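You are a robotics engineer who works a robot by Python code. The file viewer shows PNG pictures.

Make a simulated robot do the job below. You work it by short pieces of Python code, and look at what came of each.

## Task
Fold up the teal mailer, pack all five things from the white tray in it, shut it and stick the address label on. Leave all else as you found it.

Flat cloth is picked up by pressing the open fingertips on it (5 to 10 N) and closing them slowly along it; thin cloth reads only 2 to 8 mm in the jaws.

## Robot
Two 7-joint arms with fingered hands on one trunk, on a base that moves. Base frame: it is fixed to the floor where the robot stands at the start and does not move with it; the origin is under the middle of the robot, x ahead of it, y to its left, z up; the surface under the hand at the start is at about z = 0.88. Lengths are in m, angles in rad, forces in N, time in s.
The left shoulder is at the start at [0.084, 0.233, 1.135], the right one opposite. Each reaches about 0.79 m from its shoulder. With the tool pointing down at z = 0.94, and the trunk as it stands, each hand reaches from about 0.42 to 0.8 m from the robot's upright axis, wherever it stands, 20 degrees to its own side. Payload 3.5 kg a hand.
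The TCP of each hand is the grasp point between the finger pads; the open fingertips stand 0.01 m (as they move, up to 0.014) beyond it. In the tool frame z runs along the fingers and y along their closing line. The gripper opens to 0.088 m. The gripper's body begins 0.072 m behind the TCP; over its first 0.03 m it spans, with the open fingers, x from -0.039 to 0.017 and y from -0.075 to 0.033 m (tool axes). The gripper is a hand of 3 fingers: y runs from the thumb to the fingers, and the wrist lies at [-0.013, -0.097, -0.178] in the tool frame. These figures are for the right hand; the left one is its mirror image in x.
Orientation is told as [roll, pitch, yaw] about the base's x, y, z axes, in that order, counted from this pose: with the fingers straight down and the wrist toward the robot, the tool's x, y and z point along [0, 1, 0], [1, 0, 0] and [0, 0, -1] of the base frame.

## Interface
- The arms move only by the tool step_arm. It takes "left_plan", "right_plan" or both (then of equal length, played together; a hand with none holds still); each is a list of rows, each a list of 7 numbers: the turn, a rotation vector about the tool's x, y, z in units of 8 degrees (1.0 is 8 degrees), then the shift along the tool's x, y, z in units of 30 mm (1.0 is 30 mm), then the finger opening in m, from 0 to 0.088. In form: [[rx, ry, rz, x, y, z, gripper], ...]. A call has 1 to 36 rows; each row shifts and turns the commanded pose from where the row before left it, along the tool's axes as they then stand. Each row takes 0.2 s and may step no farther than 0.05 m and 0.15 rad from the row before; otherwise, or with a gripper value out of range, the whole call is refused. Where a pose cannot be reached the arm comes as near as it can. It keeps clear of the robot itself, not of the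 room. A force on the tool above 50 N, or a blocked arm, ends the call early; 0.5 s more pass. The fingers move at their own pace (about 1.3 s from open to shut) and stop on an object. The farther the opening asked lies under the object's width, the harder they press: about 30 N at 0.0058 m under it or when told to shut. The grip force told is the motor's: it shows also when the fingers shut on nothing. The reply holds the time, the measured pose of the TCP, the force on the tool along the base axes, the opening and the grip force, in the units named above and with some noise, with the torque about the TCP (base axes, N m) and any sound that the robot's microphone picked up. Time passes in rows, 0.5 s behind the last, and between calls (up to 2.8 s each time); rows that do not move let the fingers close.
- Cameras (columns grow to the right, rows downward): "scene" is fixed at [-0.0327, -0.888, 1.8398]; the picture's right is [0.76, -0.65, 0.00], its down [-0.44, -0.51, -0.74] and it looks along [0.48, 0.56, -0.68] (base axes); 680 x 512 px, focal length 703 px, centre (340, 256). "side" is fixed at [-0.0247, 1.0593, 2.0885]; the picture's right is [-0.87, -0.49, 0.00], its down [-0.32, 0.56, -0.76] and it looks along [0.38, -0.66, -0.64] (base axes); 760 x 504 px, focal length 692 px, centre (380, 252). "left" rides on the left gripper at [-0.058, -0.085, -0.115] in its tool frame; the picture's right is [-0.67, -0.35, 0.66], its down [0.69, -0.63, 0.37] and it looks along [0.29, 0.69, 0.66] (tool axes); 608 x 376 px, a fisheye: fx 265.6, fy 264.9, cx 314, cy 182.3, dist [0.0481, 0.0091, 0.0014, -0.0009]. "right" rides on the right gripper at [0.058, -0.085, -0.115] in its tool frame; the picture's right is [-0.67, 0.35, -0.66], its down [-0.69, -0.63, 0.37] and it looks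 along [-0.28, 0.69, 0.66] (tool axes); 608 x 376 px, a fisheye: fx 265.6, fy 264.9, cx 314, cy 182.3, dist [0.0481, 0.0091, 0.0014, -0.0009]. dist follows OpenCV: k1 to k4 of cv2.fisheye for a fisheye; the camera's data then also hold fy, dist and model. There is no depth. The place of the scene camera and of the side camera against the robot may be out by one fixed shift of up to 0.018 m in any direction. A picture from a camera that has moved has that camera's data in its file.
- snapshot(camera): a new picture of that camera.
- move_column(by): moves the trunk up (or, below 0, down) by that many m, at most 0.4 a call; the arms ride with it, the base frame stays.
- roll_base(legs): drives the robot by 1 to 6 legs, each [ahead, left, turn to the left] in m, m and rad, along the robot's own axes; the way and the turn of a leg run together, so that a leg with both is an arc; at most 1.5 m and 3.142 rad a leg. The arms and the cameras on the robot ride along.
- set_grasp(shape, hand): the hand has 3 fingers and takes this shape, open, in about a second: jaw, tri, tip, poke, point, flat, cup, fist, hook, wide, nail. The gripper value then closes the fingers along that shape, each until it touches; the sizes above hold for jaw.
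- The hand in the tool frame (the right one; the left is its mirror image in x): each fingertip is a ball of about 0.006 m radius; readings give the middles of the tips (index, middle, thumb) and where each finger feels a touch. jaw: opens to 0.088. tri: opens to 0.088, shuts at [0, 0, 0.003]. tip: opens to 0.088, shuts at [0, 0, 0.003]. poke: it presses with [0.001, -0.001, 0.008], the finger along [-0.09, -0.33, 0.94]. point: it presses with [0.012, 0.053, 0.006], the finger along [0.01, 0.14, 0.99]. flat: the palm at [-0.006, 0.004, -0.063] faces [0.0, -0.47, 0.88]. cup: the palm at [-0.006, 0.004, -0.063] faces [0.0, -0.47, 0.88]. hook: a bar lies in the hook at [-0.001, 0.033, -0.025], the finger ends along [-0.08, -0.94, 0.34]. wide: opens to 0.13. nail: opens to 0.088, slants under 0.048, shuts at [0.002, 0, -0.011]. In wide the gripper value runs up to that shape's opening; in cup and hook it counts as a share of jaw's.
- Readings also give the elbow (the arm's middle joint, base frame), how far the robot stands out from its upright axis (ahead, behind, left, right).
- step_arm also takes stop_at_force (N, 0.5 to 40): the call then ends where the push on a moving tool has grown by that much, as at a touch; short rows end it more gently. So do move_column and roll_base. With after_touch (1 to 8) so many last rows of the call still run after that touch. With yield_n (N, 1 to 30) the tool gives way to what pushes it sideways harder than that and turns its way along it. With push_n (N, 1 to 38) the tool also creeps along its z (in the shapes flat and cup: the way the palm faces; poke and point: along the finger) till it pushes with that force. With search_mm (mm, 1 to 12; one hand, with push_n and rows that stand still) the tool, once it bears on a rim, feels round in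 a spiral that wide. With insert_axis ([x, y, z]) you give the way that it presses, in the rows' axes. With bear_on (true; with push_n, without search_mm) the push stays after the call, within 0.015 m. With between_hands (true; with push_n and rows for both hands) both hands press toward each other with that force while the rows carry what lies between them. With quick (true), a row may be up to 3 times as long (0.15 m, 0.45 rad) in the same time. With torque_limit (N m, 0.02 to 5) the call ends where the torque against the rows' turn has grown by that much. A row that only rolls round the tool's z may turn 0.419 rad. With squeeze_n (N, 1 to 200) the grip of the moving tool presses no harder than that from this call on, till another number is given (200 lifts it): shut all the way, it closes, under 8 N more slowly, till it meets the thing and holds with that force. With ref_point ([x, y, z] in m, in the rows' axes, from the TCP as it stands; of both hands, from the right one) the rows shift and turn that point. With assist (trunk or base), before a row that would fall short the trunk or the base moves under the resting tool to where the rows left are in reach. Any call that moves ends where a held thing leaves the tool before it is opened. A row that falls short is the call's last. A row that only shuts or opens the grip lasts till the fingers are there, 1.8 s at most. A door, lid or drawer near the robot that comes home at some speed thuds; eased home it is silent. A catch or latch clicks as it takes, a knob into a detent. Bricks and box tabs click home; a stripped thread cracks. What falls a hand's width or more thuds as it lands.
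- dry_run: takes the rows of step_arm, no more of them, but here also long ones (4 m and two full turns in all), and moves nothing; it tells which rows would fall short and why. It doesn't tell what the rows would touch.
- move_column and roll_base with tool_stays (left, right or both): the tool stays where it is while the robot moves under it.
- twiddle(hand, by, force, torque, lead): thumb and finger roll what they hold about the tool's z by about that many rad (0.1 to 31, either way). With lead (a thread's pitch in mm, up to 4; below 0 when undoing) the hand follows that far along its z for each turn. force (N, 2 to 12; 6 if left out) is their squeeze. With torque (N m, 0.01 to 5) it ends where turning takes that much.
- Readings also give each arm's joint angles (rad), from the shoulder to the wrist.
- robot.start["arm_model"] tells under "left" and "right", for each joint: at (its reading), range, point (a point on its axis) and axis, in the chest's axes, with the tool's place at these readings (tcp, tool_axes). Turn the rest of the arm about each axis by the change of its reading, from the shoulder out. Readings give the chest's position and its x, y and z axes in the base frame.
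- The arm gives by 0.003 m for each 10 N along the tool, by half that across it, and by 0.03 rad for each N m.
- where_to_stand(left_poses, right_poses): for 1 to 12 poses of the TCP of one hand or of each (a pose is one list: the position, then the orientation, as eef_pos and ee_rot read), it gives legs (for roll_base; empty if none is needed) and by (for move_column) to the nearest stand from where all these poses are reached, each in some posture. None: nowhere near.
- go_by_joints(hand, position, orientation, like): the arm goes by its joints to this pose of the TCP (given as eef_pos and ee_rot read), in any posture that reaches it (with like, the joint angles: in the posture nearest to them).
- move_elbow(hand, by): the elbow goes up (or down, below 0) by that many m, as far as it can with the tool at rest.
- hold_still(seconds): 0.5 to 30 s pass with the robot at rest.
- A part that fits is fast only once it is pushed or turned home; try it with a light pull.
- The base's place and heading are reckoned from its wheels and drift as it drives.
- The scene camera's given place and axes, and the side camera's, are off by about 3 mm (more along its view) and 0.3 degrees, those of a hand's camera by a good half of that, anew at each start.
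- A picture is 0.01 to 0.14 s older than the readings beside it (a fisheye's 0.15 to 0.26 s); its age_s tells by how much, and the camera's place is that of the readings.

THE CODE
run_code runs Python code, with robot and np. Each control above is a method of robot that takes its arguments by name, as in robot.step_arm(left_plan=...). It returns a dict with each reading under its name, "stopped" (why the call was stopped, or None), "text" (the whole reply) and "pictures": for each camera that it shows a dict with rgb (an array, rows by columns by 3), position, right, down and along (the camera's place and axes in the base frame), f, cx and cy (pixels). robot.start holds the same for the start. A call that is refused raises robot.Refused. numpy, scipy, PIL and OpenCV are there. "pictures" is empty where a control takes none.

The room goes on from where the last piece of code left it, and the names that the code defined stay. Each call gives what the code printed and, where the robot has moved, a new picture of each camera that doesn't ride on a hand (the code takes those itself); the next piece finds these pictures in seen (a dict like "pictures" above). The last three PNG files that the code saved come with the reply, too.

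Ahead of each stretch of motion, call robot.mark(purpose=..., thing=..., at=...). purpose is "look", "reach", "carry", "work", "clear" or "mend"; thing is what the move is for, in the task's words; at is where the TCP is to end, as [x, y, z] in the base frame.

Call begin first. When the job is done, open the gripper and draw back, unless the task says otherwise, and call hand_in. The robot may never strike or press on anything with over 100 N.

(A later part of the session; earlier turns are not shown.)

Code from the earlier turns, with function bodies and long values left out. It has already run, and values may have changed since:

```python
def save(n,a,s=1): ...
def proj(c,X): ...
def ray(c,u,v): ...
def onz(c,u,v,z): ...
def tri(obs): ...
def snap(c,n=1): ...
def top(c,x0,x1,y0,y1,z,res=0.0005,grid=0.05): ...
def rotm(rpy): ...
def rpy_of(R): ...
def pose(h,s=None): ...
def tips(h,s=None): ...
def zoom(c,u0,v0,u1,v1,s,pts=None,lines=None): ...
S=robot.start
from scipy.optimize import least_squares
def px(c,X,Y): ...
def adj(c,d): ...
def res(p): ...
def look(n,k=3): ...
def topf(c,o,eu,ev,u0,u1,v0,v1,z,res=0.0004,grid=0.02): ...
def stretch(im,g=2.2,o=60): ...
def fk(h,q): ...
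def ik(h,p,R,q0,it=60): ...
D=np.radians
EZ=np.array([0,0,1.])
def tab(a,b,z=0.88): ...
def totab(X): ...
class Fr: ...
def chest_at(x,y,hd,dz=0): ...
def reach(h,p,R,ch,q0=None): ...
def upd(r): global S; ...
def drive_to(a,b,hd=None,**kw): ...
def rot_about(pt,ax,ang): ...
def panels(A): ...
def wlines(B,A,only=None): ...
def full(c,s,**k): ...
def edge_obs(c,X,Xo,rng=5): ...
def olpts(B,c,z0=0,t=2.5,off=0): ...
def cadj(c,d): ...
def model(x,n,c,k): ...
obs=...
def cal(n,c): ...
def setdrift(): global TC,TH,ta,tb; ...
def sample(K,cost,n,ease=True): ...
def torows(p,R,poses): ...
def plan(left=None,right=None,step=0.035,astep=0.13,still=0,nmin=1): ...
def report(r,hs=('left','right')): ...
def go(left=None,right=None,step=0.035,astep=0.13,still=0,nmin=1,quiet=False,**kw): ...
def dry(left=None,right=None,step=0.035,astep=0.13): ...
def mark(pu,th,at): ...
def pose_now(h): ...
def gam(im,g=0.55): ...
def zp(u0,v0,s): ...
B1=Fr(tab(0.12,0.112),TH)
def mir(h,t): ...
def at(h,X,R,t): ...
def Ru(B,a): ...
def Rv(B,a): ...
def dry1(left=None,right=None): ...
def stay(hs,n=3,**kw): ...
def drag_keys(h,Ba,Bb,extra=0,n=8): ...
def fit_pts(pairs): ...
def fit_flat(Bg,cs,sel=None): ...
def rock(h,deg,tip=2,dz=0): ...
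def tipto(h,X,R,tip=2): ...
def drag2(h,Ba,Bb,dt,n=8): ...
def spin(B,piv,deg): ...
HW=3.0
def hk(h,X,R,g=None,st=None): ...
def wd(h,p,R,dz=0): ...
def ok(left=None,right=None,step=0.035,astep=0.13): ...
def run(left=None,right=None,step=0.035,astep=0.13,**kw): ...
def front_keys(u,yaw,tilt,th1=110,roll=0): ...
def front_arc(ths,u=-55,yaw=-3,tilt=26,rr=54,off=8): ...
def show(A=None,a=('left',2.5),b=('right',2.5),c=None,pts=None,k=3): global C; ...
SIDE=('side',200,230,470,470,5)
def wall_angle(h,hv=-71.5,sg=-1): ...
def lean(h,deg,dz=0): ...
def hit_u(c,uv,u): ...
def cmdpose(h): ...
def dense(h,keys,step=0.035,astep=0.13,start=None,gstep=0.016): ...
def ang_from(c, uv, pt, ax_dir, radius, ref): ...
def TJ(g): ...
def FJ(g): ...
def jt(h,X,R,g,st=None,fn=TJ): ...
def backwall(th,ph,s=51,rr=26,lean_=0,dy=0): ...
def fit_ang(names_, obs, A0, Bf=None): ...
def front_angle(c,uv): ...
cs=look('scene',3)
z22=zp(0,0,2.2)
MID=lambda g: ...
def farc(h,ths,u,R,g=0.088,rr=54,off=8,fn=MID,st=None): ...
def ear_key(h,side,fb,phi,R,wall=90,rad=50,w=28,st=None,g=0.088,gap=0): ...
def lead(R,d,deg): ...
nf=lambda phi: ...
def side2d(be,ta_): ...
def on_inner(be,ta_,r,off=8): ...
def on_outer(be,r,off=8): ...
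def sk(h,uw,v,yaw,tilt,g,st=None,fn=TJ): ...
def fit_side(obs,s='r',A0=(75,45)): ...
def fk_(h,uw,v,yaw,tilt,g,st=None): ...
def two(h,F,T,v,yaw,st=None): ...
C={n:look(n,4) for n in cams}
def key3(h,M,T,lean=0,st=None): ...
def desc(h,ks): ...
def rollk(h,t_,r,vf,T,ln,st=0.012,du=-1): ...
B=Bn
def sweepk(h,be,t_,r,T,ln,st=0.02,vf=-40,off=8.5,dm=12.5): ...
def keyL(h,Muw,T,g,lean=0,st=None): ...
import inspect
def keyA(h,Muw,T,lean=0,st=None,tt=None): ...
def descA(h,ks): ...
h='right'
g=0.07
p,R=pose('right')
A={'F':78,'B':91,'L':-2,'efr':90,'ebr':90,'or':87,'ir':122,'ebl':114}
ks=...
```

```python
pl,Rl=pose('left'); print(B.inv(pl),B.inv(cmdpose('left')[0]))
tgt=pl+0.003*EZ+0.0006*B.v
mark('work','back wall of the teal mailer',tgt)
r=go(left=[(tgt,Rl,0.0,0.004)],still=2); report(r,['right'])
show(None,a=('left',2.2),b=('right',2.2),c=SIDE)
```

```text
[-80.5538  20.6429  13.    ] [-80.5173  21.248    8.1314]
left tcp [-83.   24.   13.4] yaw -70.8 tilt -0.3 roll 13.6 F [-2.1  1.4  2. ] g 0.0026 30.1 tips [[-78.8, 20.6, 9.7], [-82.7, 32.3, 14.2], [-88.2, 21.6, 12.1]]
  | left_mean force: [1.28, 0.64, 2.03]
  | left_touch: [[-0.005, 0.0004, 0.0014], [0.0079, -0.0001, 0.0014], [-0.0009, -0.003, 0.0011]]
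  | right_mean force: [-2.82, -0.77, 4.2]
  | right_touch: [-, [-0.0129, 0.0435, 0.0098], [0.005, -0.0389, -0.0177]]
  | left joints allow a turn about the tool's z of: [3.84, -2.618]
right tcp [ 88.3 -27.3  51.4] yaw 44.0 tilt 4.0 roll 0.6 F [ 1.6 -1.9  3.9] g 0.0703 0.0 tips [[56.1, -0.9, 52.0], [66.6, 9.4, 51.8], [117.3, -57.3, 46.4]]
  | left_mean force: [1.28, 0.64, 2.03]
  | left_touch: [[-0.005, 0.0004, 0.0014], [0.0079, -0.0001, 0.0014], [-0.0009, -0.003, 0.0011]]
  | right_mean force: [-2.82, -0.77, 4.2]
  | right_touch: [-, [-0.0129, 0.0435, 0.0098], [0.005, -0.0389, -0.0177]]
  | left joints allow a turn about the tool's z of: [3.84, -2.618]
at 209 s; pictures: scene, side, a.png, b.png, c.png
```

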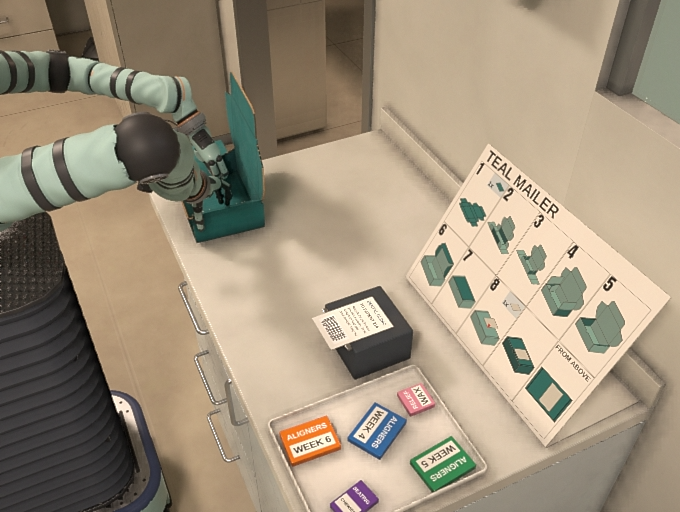

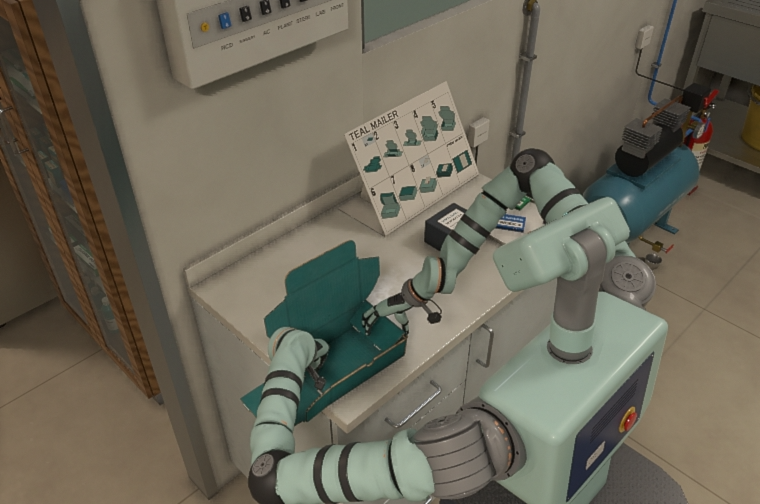

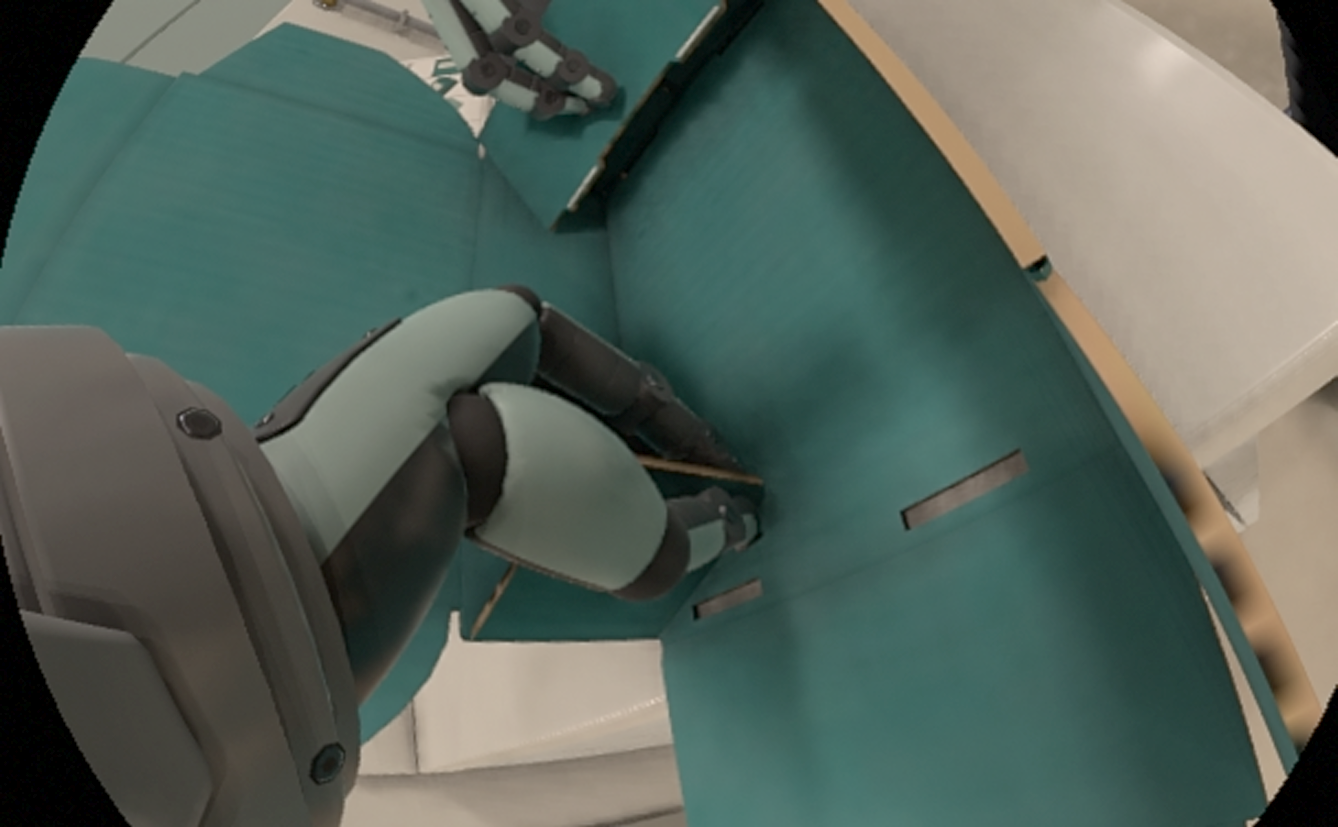

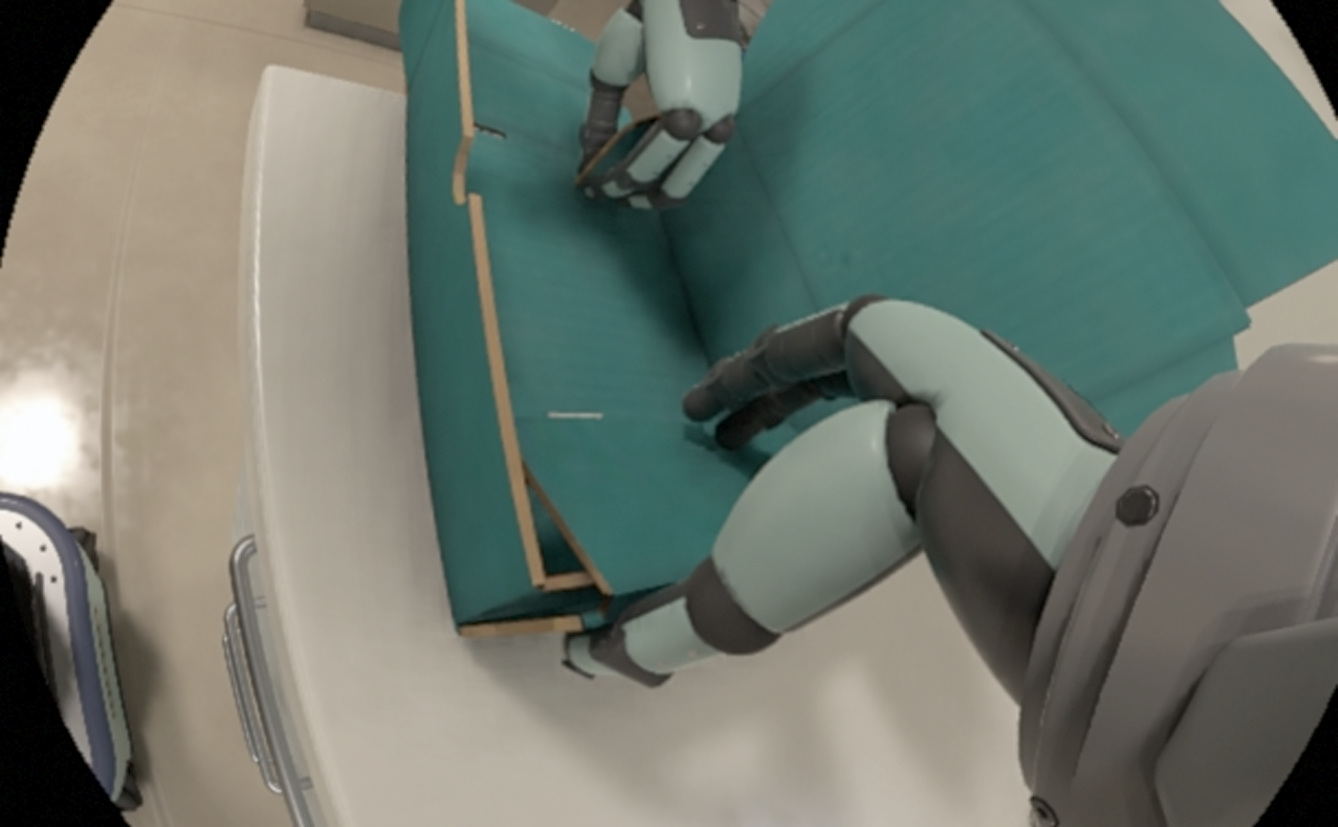

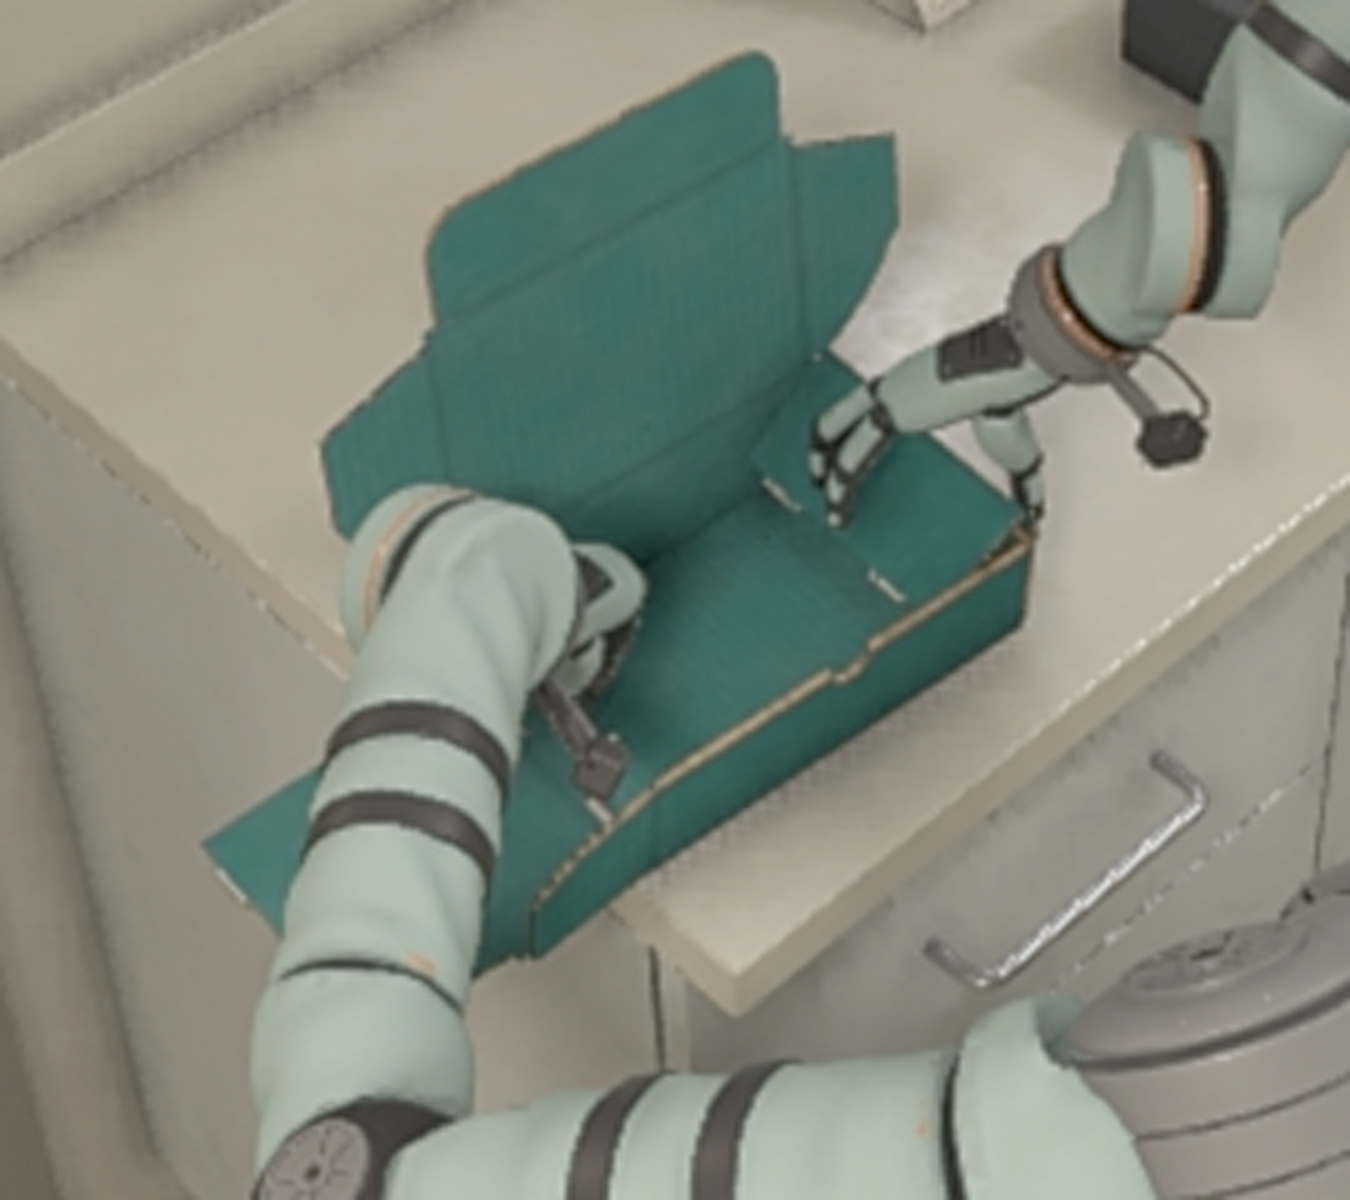

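```python
pl,Rl=cmdpose('left'); tgt=pl+0.0042*EZ+0.0005*B.v
mark('work','back wall of the teal mailer',tgt)
r=go(left=[(tgt,Rl,0.0,0.005)],still=2); report(r,['right'])
show(None,a=('left',190,0,370,130,7),b=('right',2.2),c=SIDE)
```

```text
left tcp [-84.2  24.7  16.7] yaw -70.8 tilt -0.3 roll 13.6 F [-0.7  0.8 -1.6] g 0.0026 30.0 tips [[-80.1, 21.4, 13.0], [-84.0, 33.0, 17.5], [-89.5, 22.3, 15.4]]
  | left_mean force: [2.38, 0.02, -2.17]
  | left_touch: [[-0.0052, -0.0003, 0.0014], [0.0081, -0.0002, 0.0016], [-0.001, -0.0036, 0.001]]
  | right_mean force: [-2.78, -1.24, 4.71]
  | right_touch: [-, [-0.0118, 0.0423, 0.0099], [0.0047, -0.0349, -0.0151]]
  | left joints allow a turn about the tool's z of: [3.84, -2.618]
right tcp [ 88.6 -26.7  51.4] yaw 43.5 tilt 4.0 roll 0.6 F [ 2.9 -1.7  3.5] g 0.0706 13.3 tips [[60.6, -5.1, 49.9], [65.3, 10.2, 50.6], [114.9, -52.9, 46.0]]
  | left_mean force: [2.38, 0.02, -2.17]
  | left_touch: [[-0.0052, -0.0003, 0.0014], [0.0081, -0.0002, 0.0016], [-0.001, -0.0036, 0.001]]
  | right_mean force: [-2.78, -1.24, 4.71]
  | right_touch: [-, [-0.0118, 0.0423, 0.0099], [0.0047, -0.0349, -0.0151]]
  | left joints allow a turn about the tool's z of: [3.84, -2.618]
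at 210 s; pictures: scene, side, a.png, b.png, c.png
```

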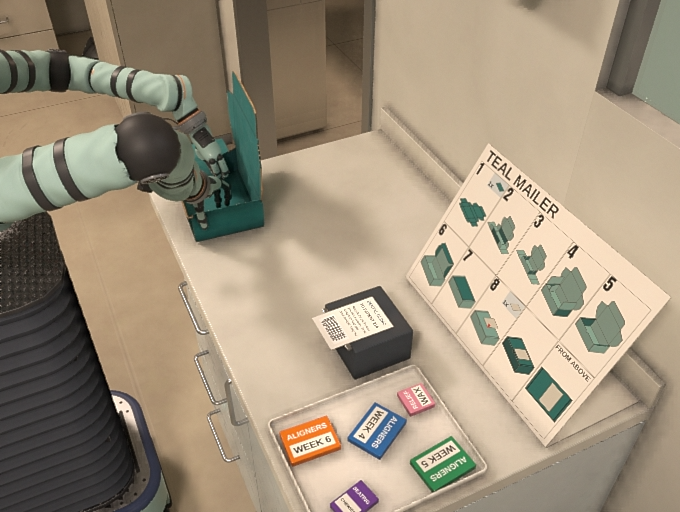

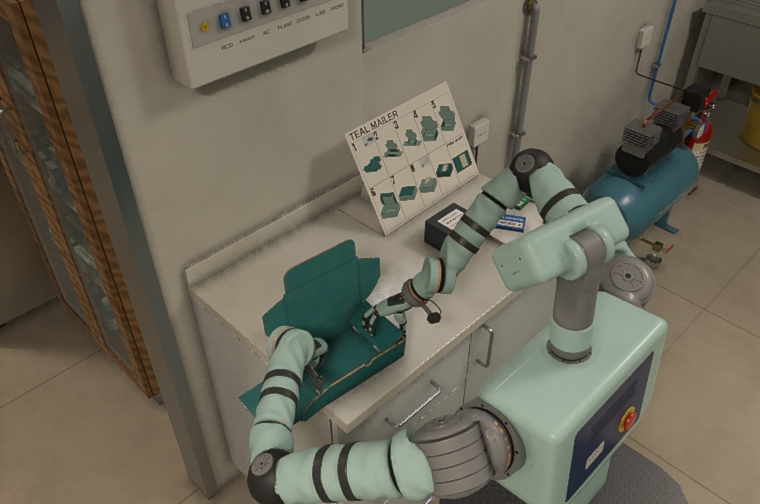

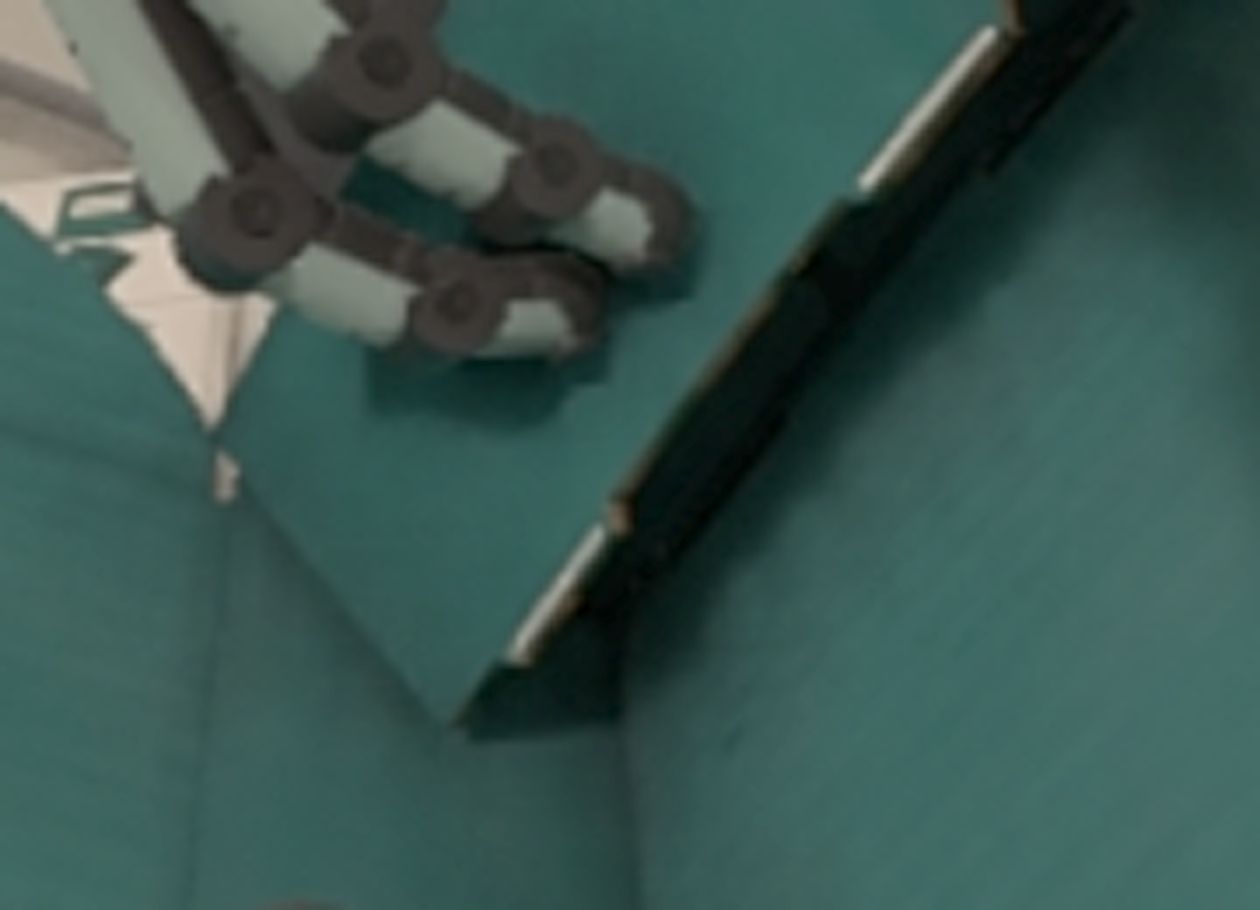

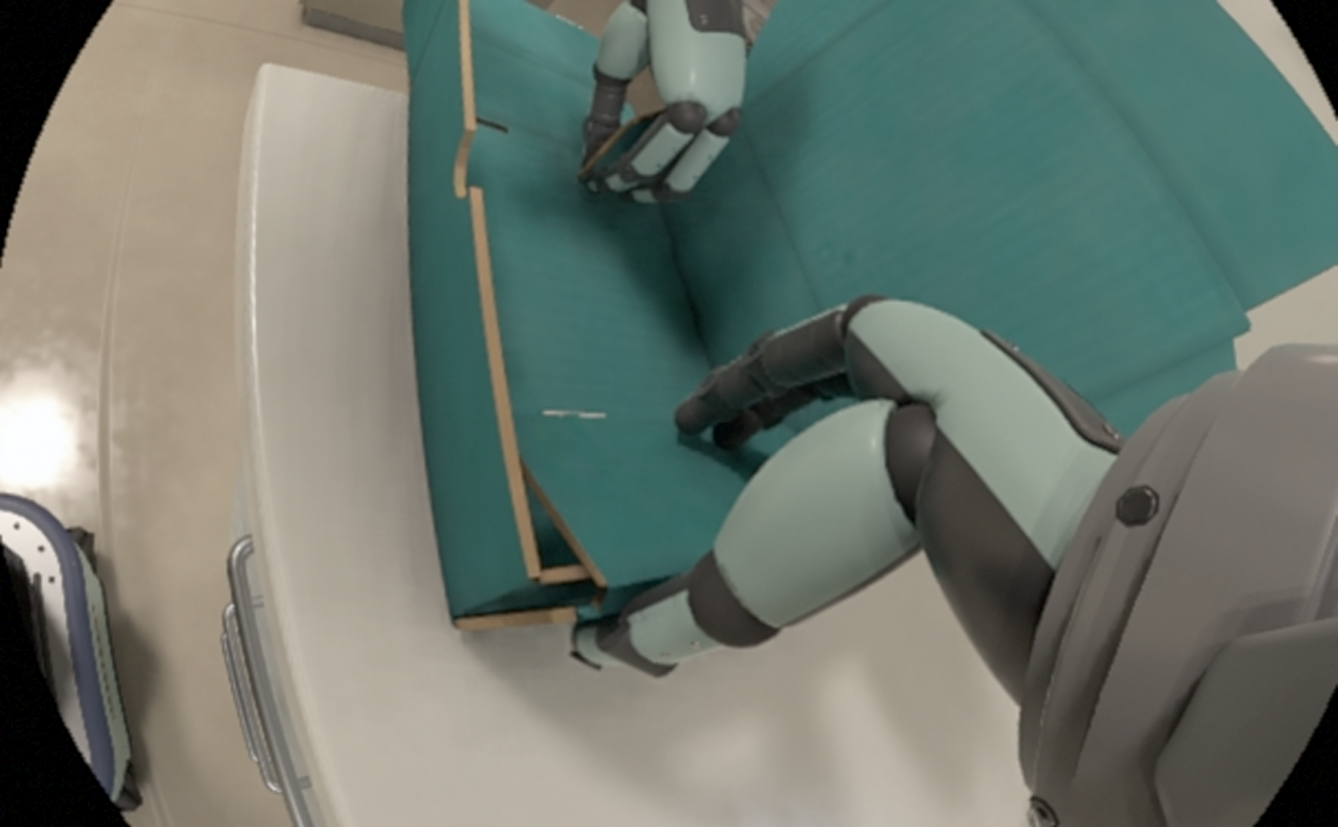

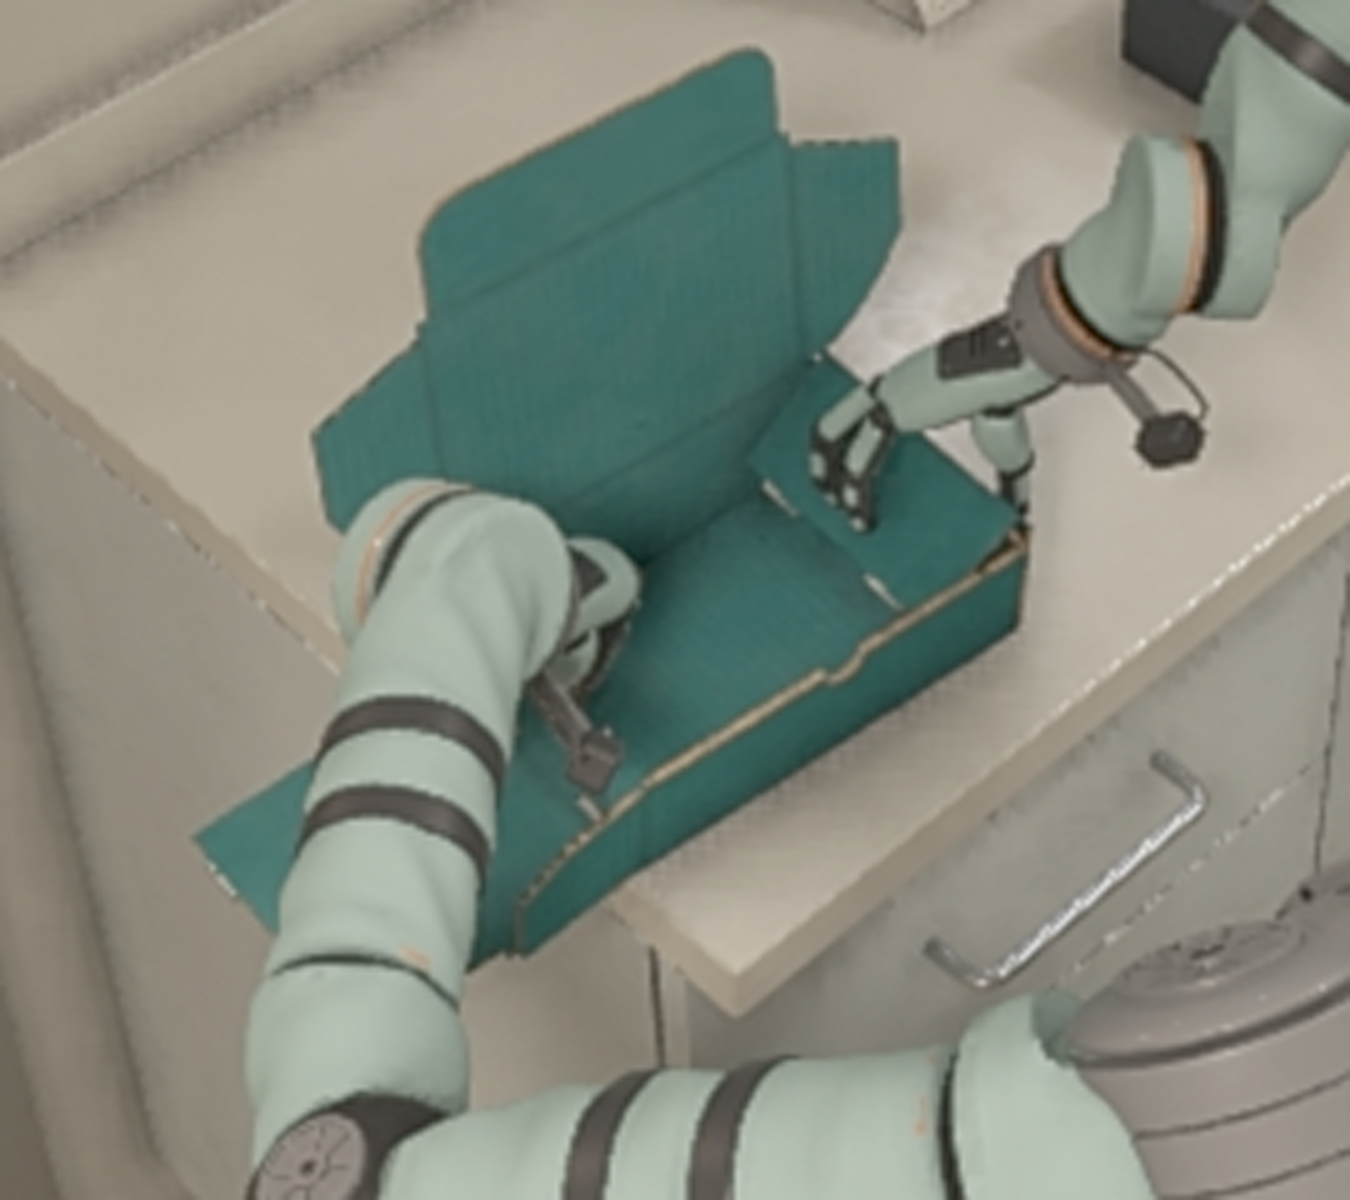

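```python
for n in ('left','right','scene','side'): C[n]=look(n,6)
save('a.png',gam(zoom(C['right'],195,225,305,305,12),0.55))
save('b.png',gam(zoom(C['left'],190,40,250,100,16),0.55))
save('c.png',gam(zoom(C['scene'],175,150,285,250,11),0.55))
```

```text
at 210 s; pictures: a.png, b.png, c.png
```

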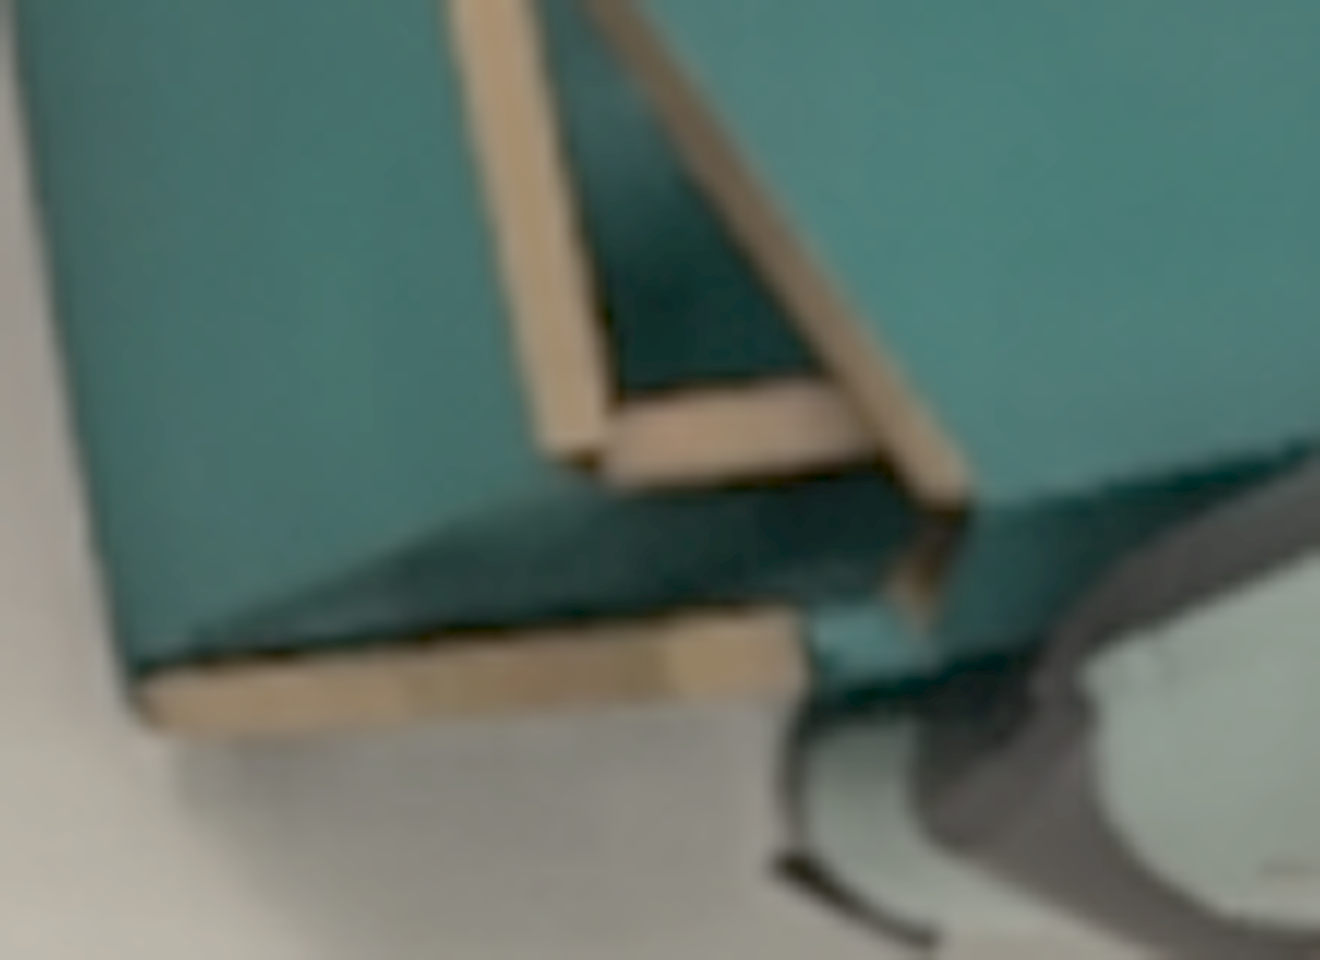

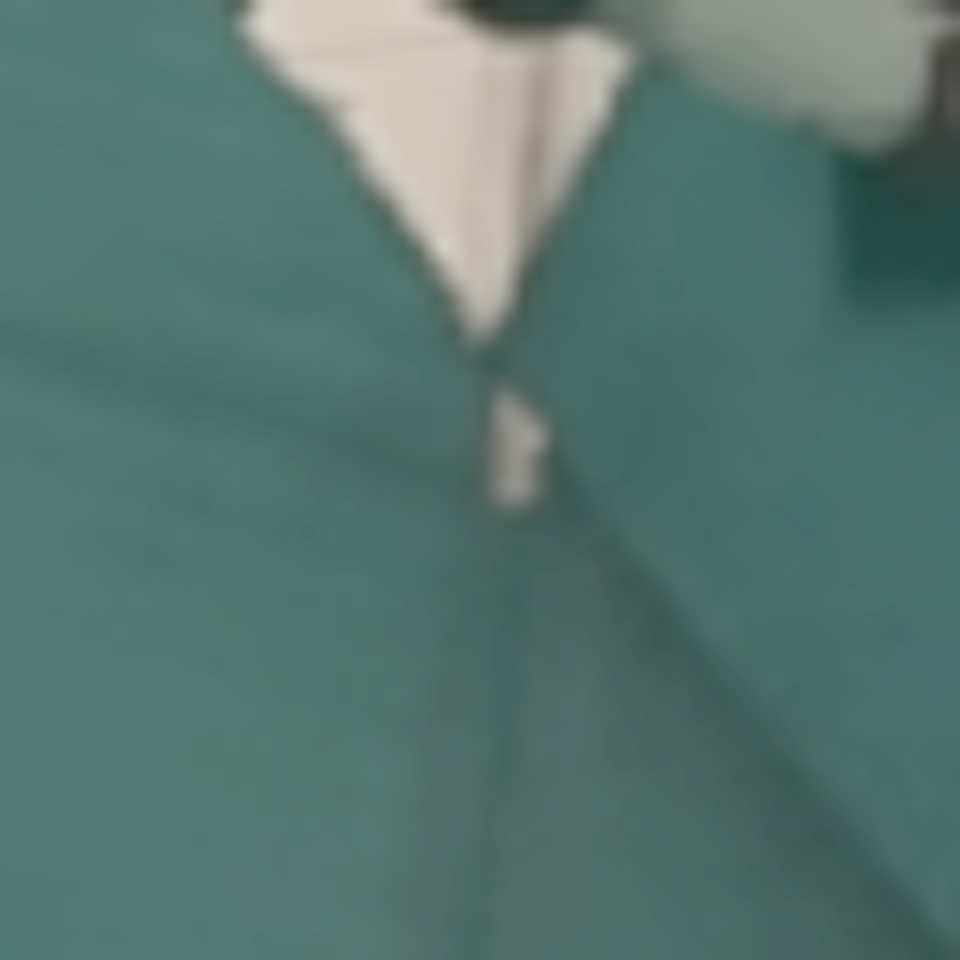

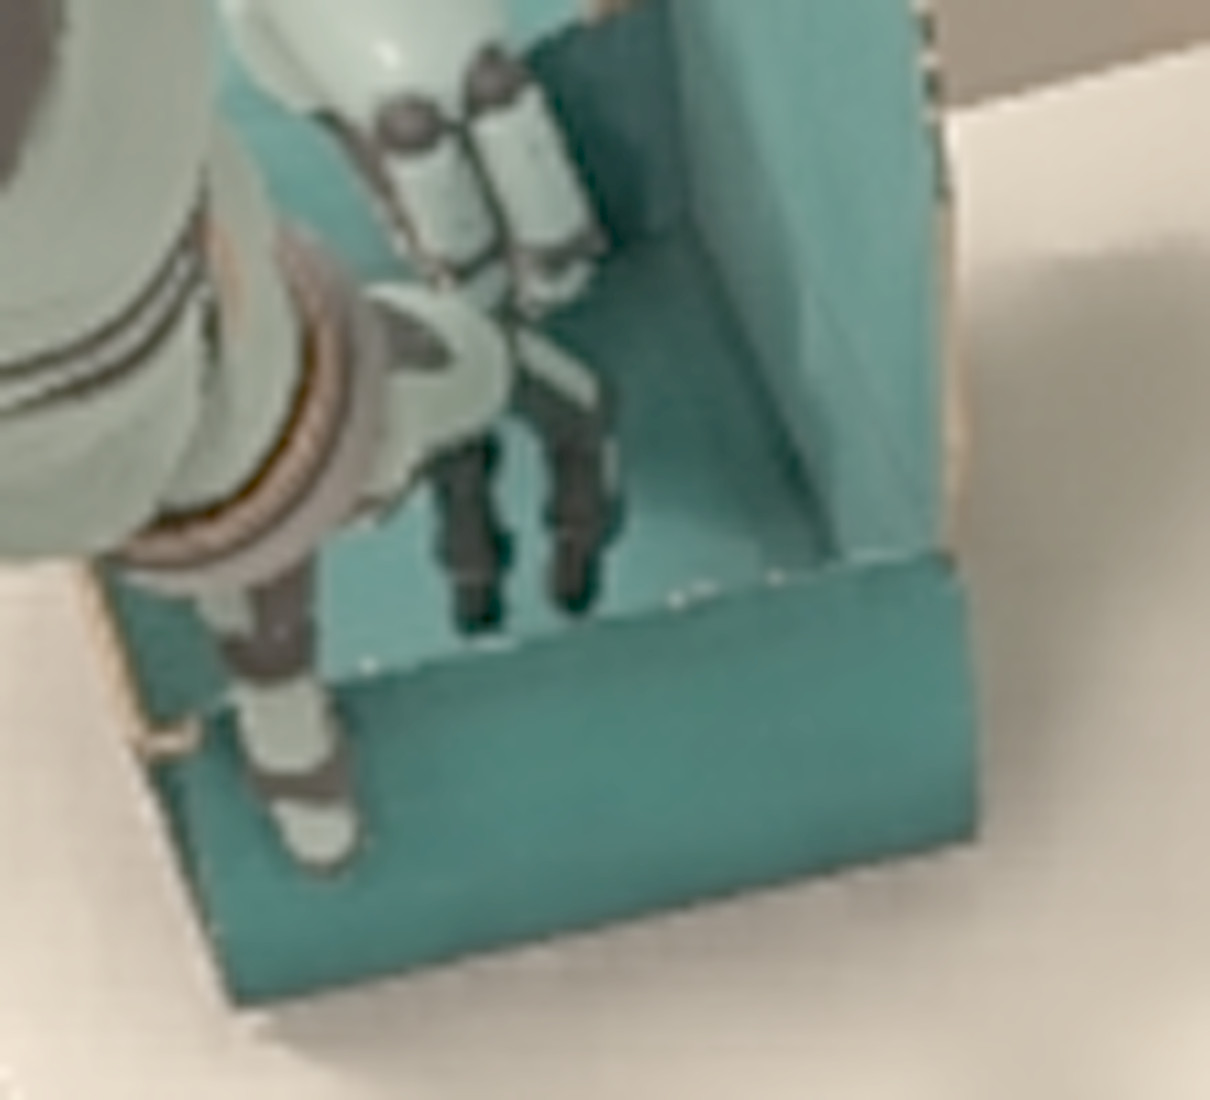

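```python
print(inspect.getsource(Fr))
za=zp(195,225,12); zc=zp(175,150,11)
def PP(A,n,u,v,dz=0):
    # point of panel n at flat coords (u,v), dz off its mid plane toward the inner face
    g=lambda k:A.get(k,0); s=1 if n[-1]=='r' else -1; ax=(0,-s,0)
    Mf=rot_about((0,-71.5,HW),(-1,0,0),g('F')); Mb=rot_about((0,71.5,HW),(1,0,0),g('B')); Ml=Mb@rot_about((0,137.5,HW),(1,0,0),g('L'))
    if n=='floor': M=np.eye(4)
    elif n=='F': M=Mf
    elif n=='B': M=Mb
    elif n=='L': M=Ml
    elif n=='T': M=Ml@rot_about((0,276.5,HW),(1,0,0),g('T'))
    elif n[:2]=='ef': M=Mf@rot_about((s*106,0,HW),ax,g(n))
    elif n[:2]=='eb': M=Mb@rot_about((s*106,0,HW),ax,g(n))
    elif n[:2]=='fl': M=Ml@rot_about((s*97.5,0,HW),ax,g(n))
    else:
        e=n[-1]; M=rot_about((s*108,0,HW),ax,g('o'+e)); t1=A.get('s'+e,g('i'+e)/2)
        if n[0] in 'si': M=M@rot_about((s*174,0,HW),ax,t1)
        if n[0]=='i': M=M@rot_about((s*181,0,HW),ax,g('i'+e)-t1)
    return (M@np.array([u,v,HW+dz,1.]))[:3]
def fitall(obs,A0,free,B0=None,move=True):
    B0=B0 or B
    def mk(x):
        A=dict(A0); A.update(zip(free,x[3:])); 
        return (Fr(B0.o+(B0.u*x[0]+B0.v*x[1])/1000,B0.hd+D(x[2])) if move else B0),A
    def f(x):
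        Bf,A=mk(x); return np.concatenate([proj(c,Bf.p(*PP(A,*q)))-np.array(uv) for c,uv,q in obs]+[x[:3]*1e-3])
    so=least_squares(f,[0,0,0]+[A0[k] for k in free]); Bf,A=mk(so.x)
    print('shift',so.x[:3].round(1),{k:round(A[k],1) for k in free},'res',so.fun[:-3].reshape(-1,2).round(1).tolist())
    return Bf,A
cr,cs=C['right'],C['scene']
obs=[(cr,za(140,700),('or',108,-73)),(cr,za(800,645),('or',174,-73)),(cr,za(915,600),('sr',174,-69)),(cr,za(945,500),('sr',181,-69)),
     (cr,za(575,445),('F',106,-136)),(cr,z22(545,413),('ir',246.5,-52,-1.5)),(cr,z22(605,416),('ir',246.5,-23,-1.5)),
     (cr,z22(478,121),('floor',-102,-52,1.5)),(cr,z22(508,130),('floor',-102,-23,1.5)),(cr,z22(475,190),('F',10,-136)),
     (cs,zc(235,1005),('or',108,-73,-1.5)),(cs,zc(978,838),('or',108,73,-1.5))]
B1,A=fitall(obs,{'F':82,'or':84,'sr':55,'ir':133,'B':91,'L':-3},['F','or','sr','ir'])
for n,q in [('h1',('sr',174,69)),('h2',('sr',181,69)),('h2 top',('sr',181,69,-1.5))]: print(n,PP(A,*q).round(1))
print([B1.inv(t).round(1) for t in tips('right')])
```

```text
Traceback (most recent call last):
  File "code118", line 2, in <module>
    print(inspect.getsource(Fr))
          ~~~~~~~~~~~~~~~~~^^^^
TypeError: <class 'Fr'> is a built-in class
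at 210 s; pictures: none, as the robot has not moved
```

```python
za=zp(195,225,12); zc=zp(175,150,11)
def PP(A,n,u,v,dz=0):
    g=lambda k:A.get(k,0); s=1 if n[-1]=='r' else -1; ax=(0,-s,0)
    Mf=rot_about((0,-71.5,HW),(-1,0,0),g('F')); Mb=rot_about((0,71.5,HW),(1,0,0),g('B')); Ml=Mb@rot_about((0,137.5,HW),(1,0,0),g('L'))
    if n=='floor': M=np.eye(4)
    elif n=='F': M=Mf
    elif n=='B': M=Mb
    elif n=='L': M=Ml
    elif n=='T': M=Ml@rot_about((0,276.5,HW),(1,0,0),g('T'))
    elif n[:2]=='ef': M=Mf@rot_about((s*106,0,HW),ax,g(n))
    elif n[:2]=='eb': M=Mb@rot_about((s*106,0,HW),ax,g(n))
    elif n[:2]=='fl': M=Ml@rot_about((s*97.5,0,HW),ax,g(n))
    else:
        e=n[-1]; M=rot_about((s*108,0,HW),ax,g('o'+e)); t1=A.get('s'+e,g('i'+e)/2)
        if n[0] in 'si': M=M@rot_about((s*174,0,HW),ax,t1)
        if n[0]=='i': M=M@rot_about((s*181,0,HW),ax,g('i'+e)-t1)
    return (M@np.array([u,v,HW+dz,1.]))[:3]
def fitall(obs,A0,free,B0=None,move=True):
    B0=B0 or B
    def mk(x):
        A=dict(A0); A.update(zip(free,x[3:])); 
        return (Fr(B0.o+(B0.u*x[0]+B0.v*x[1])/1000,B0.hd+D(x[2])) if move else B0),A
    def f(x):
        Bf,A=mk(x); return np.concatenate([proj(c,Bf.p(*PP(A,*q)))-np.array(uv) for c,uv,q in obs]+[x[:3]*1e-3])
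    so=least_squares(f,[0,0,0]+[A0[k] for k in free]); Bf,A=mk(so.x)
    print('shift',so.x[:3].round(1),{k:round(A[k],1) for k in free},'res',so.fun[:-3].reshape(-1,2).round(1).tolist())
    return Bf,A
cr,cs=C['right'],C['scene']
obs=[(cr,za(140,700),('or',108,-73)),(cr,za(800,645),('or',174,-73)),(cr,za(915,600),('sr',174,-69)),(cr,za(945,500),('sr',181,-69)),
     (cr,za(575,445),('F',106,-136)),(cr,z22(545,413),('ir',246.5,-52,-1.5)),(cr,z22(605,416),('ir',246.5,-23,-1.5)),
     (cr,z22(478,121),('floor',-102,-52,1.5)),(cr,z22(508,130),('floor',-102,-23,1.5)),(cr,z22(475,190),('F',10,-136)),
     (cs,zc(235,1005),('or',108,-73,-1.5)),(cs,zc(978,838),('or',108,73,-1.5))]
B1,A=fitall(obs,{'F':82,'or':84,'sr':55,'ir':133,'B':91,'L':-3},['F','or','sr','ir'])
for n,q in [('h1',('sr',174,69)),('h2',('sr',181,69)),('h2 top',('sr',181,69,-1.5))]: print(n,PP(A,*q).round(1))
print([B1.inv(t).round(1) for t in tips('right')])
save('a.png',gam(full(C['right'],2.2,lines=wlines(B1,A,only=['F','or','sr','ir','B','L'])),0.7))
save('b.png',gam(full(C['left'],2.2,lines=wlines(B1,A,only=['F','or','sr','ir','B','L','flr','slotl1','slotl-1'])),0.7))
```

```text
shift [ 1.4  4.7 -3. ] {'F': np.float64(82.3), 'or': np.float64(84.8), 'sr': np.float64(49.3), 'ir': np.float64(133.1)} res [[-2.0, 1.0], [1.5, -0.2], [-0.2, 2.2], [1.5, -3.2], [-1.0, 0.2], [-4.1, -0.3], [5.9, 1.1], [-7.3, -1.8], [4.2, 3.1], [2.0, -3.3], [-0.9, 2.3], [1.3, 2.8]]
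h1 [114.   69.   68.7]
h2 [109.2  69.   73.8]
h2 top [110.2  69.   74.8]
[array([59.7, -6.6, 49.9]), array([63.6,  8.9, 50.6]), array([116.4, -51.5,  46. ])]
at 210 s; pictures: a.png, b.png
```

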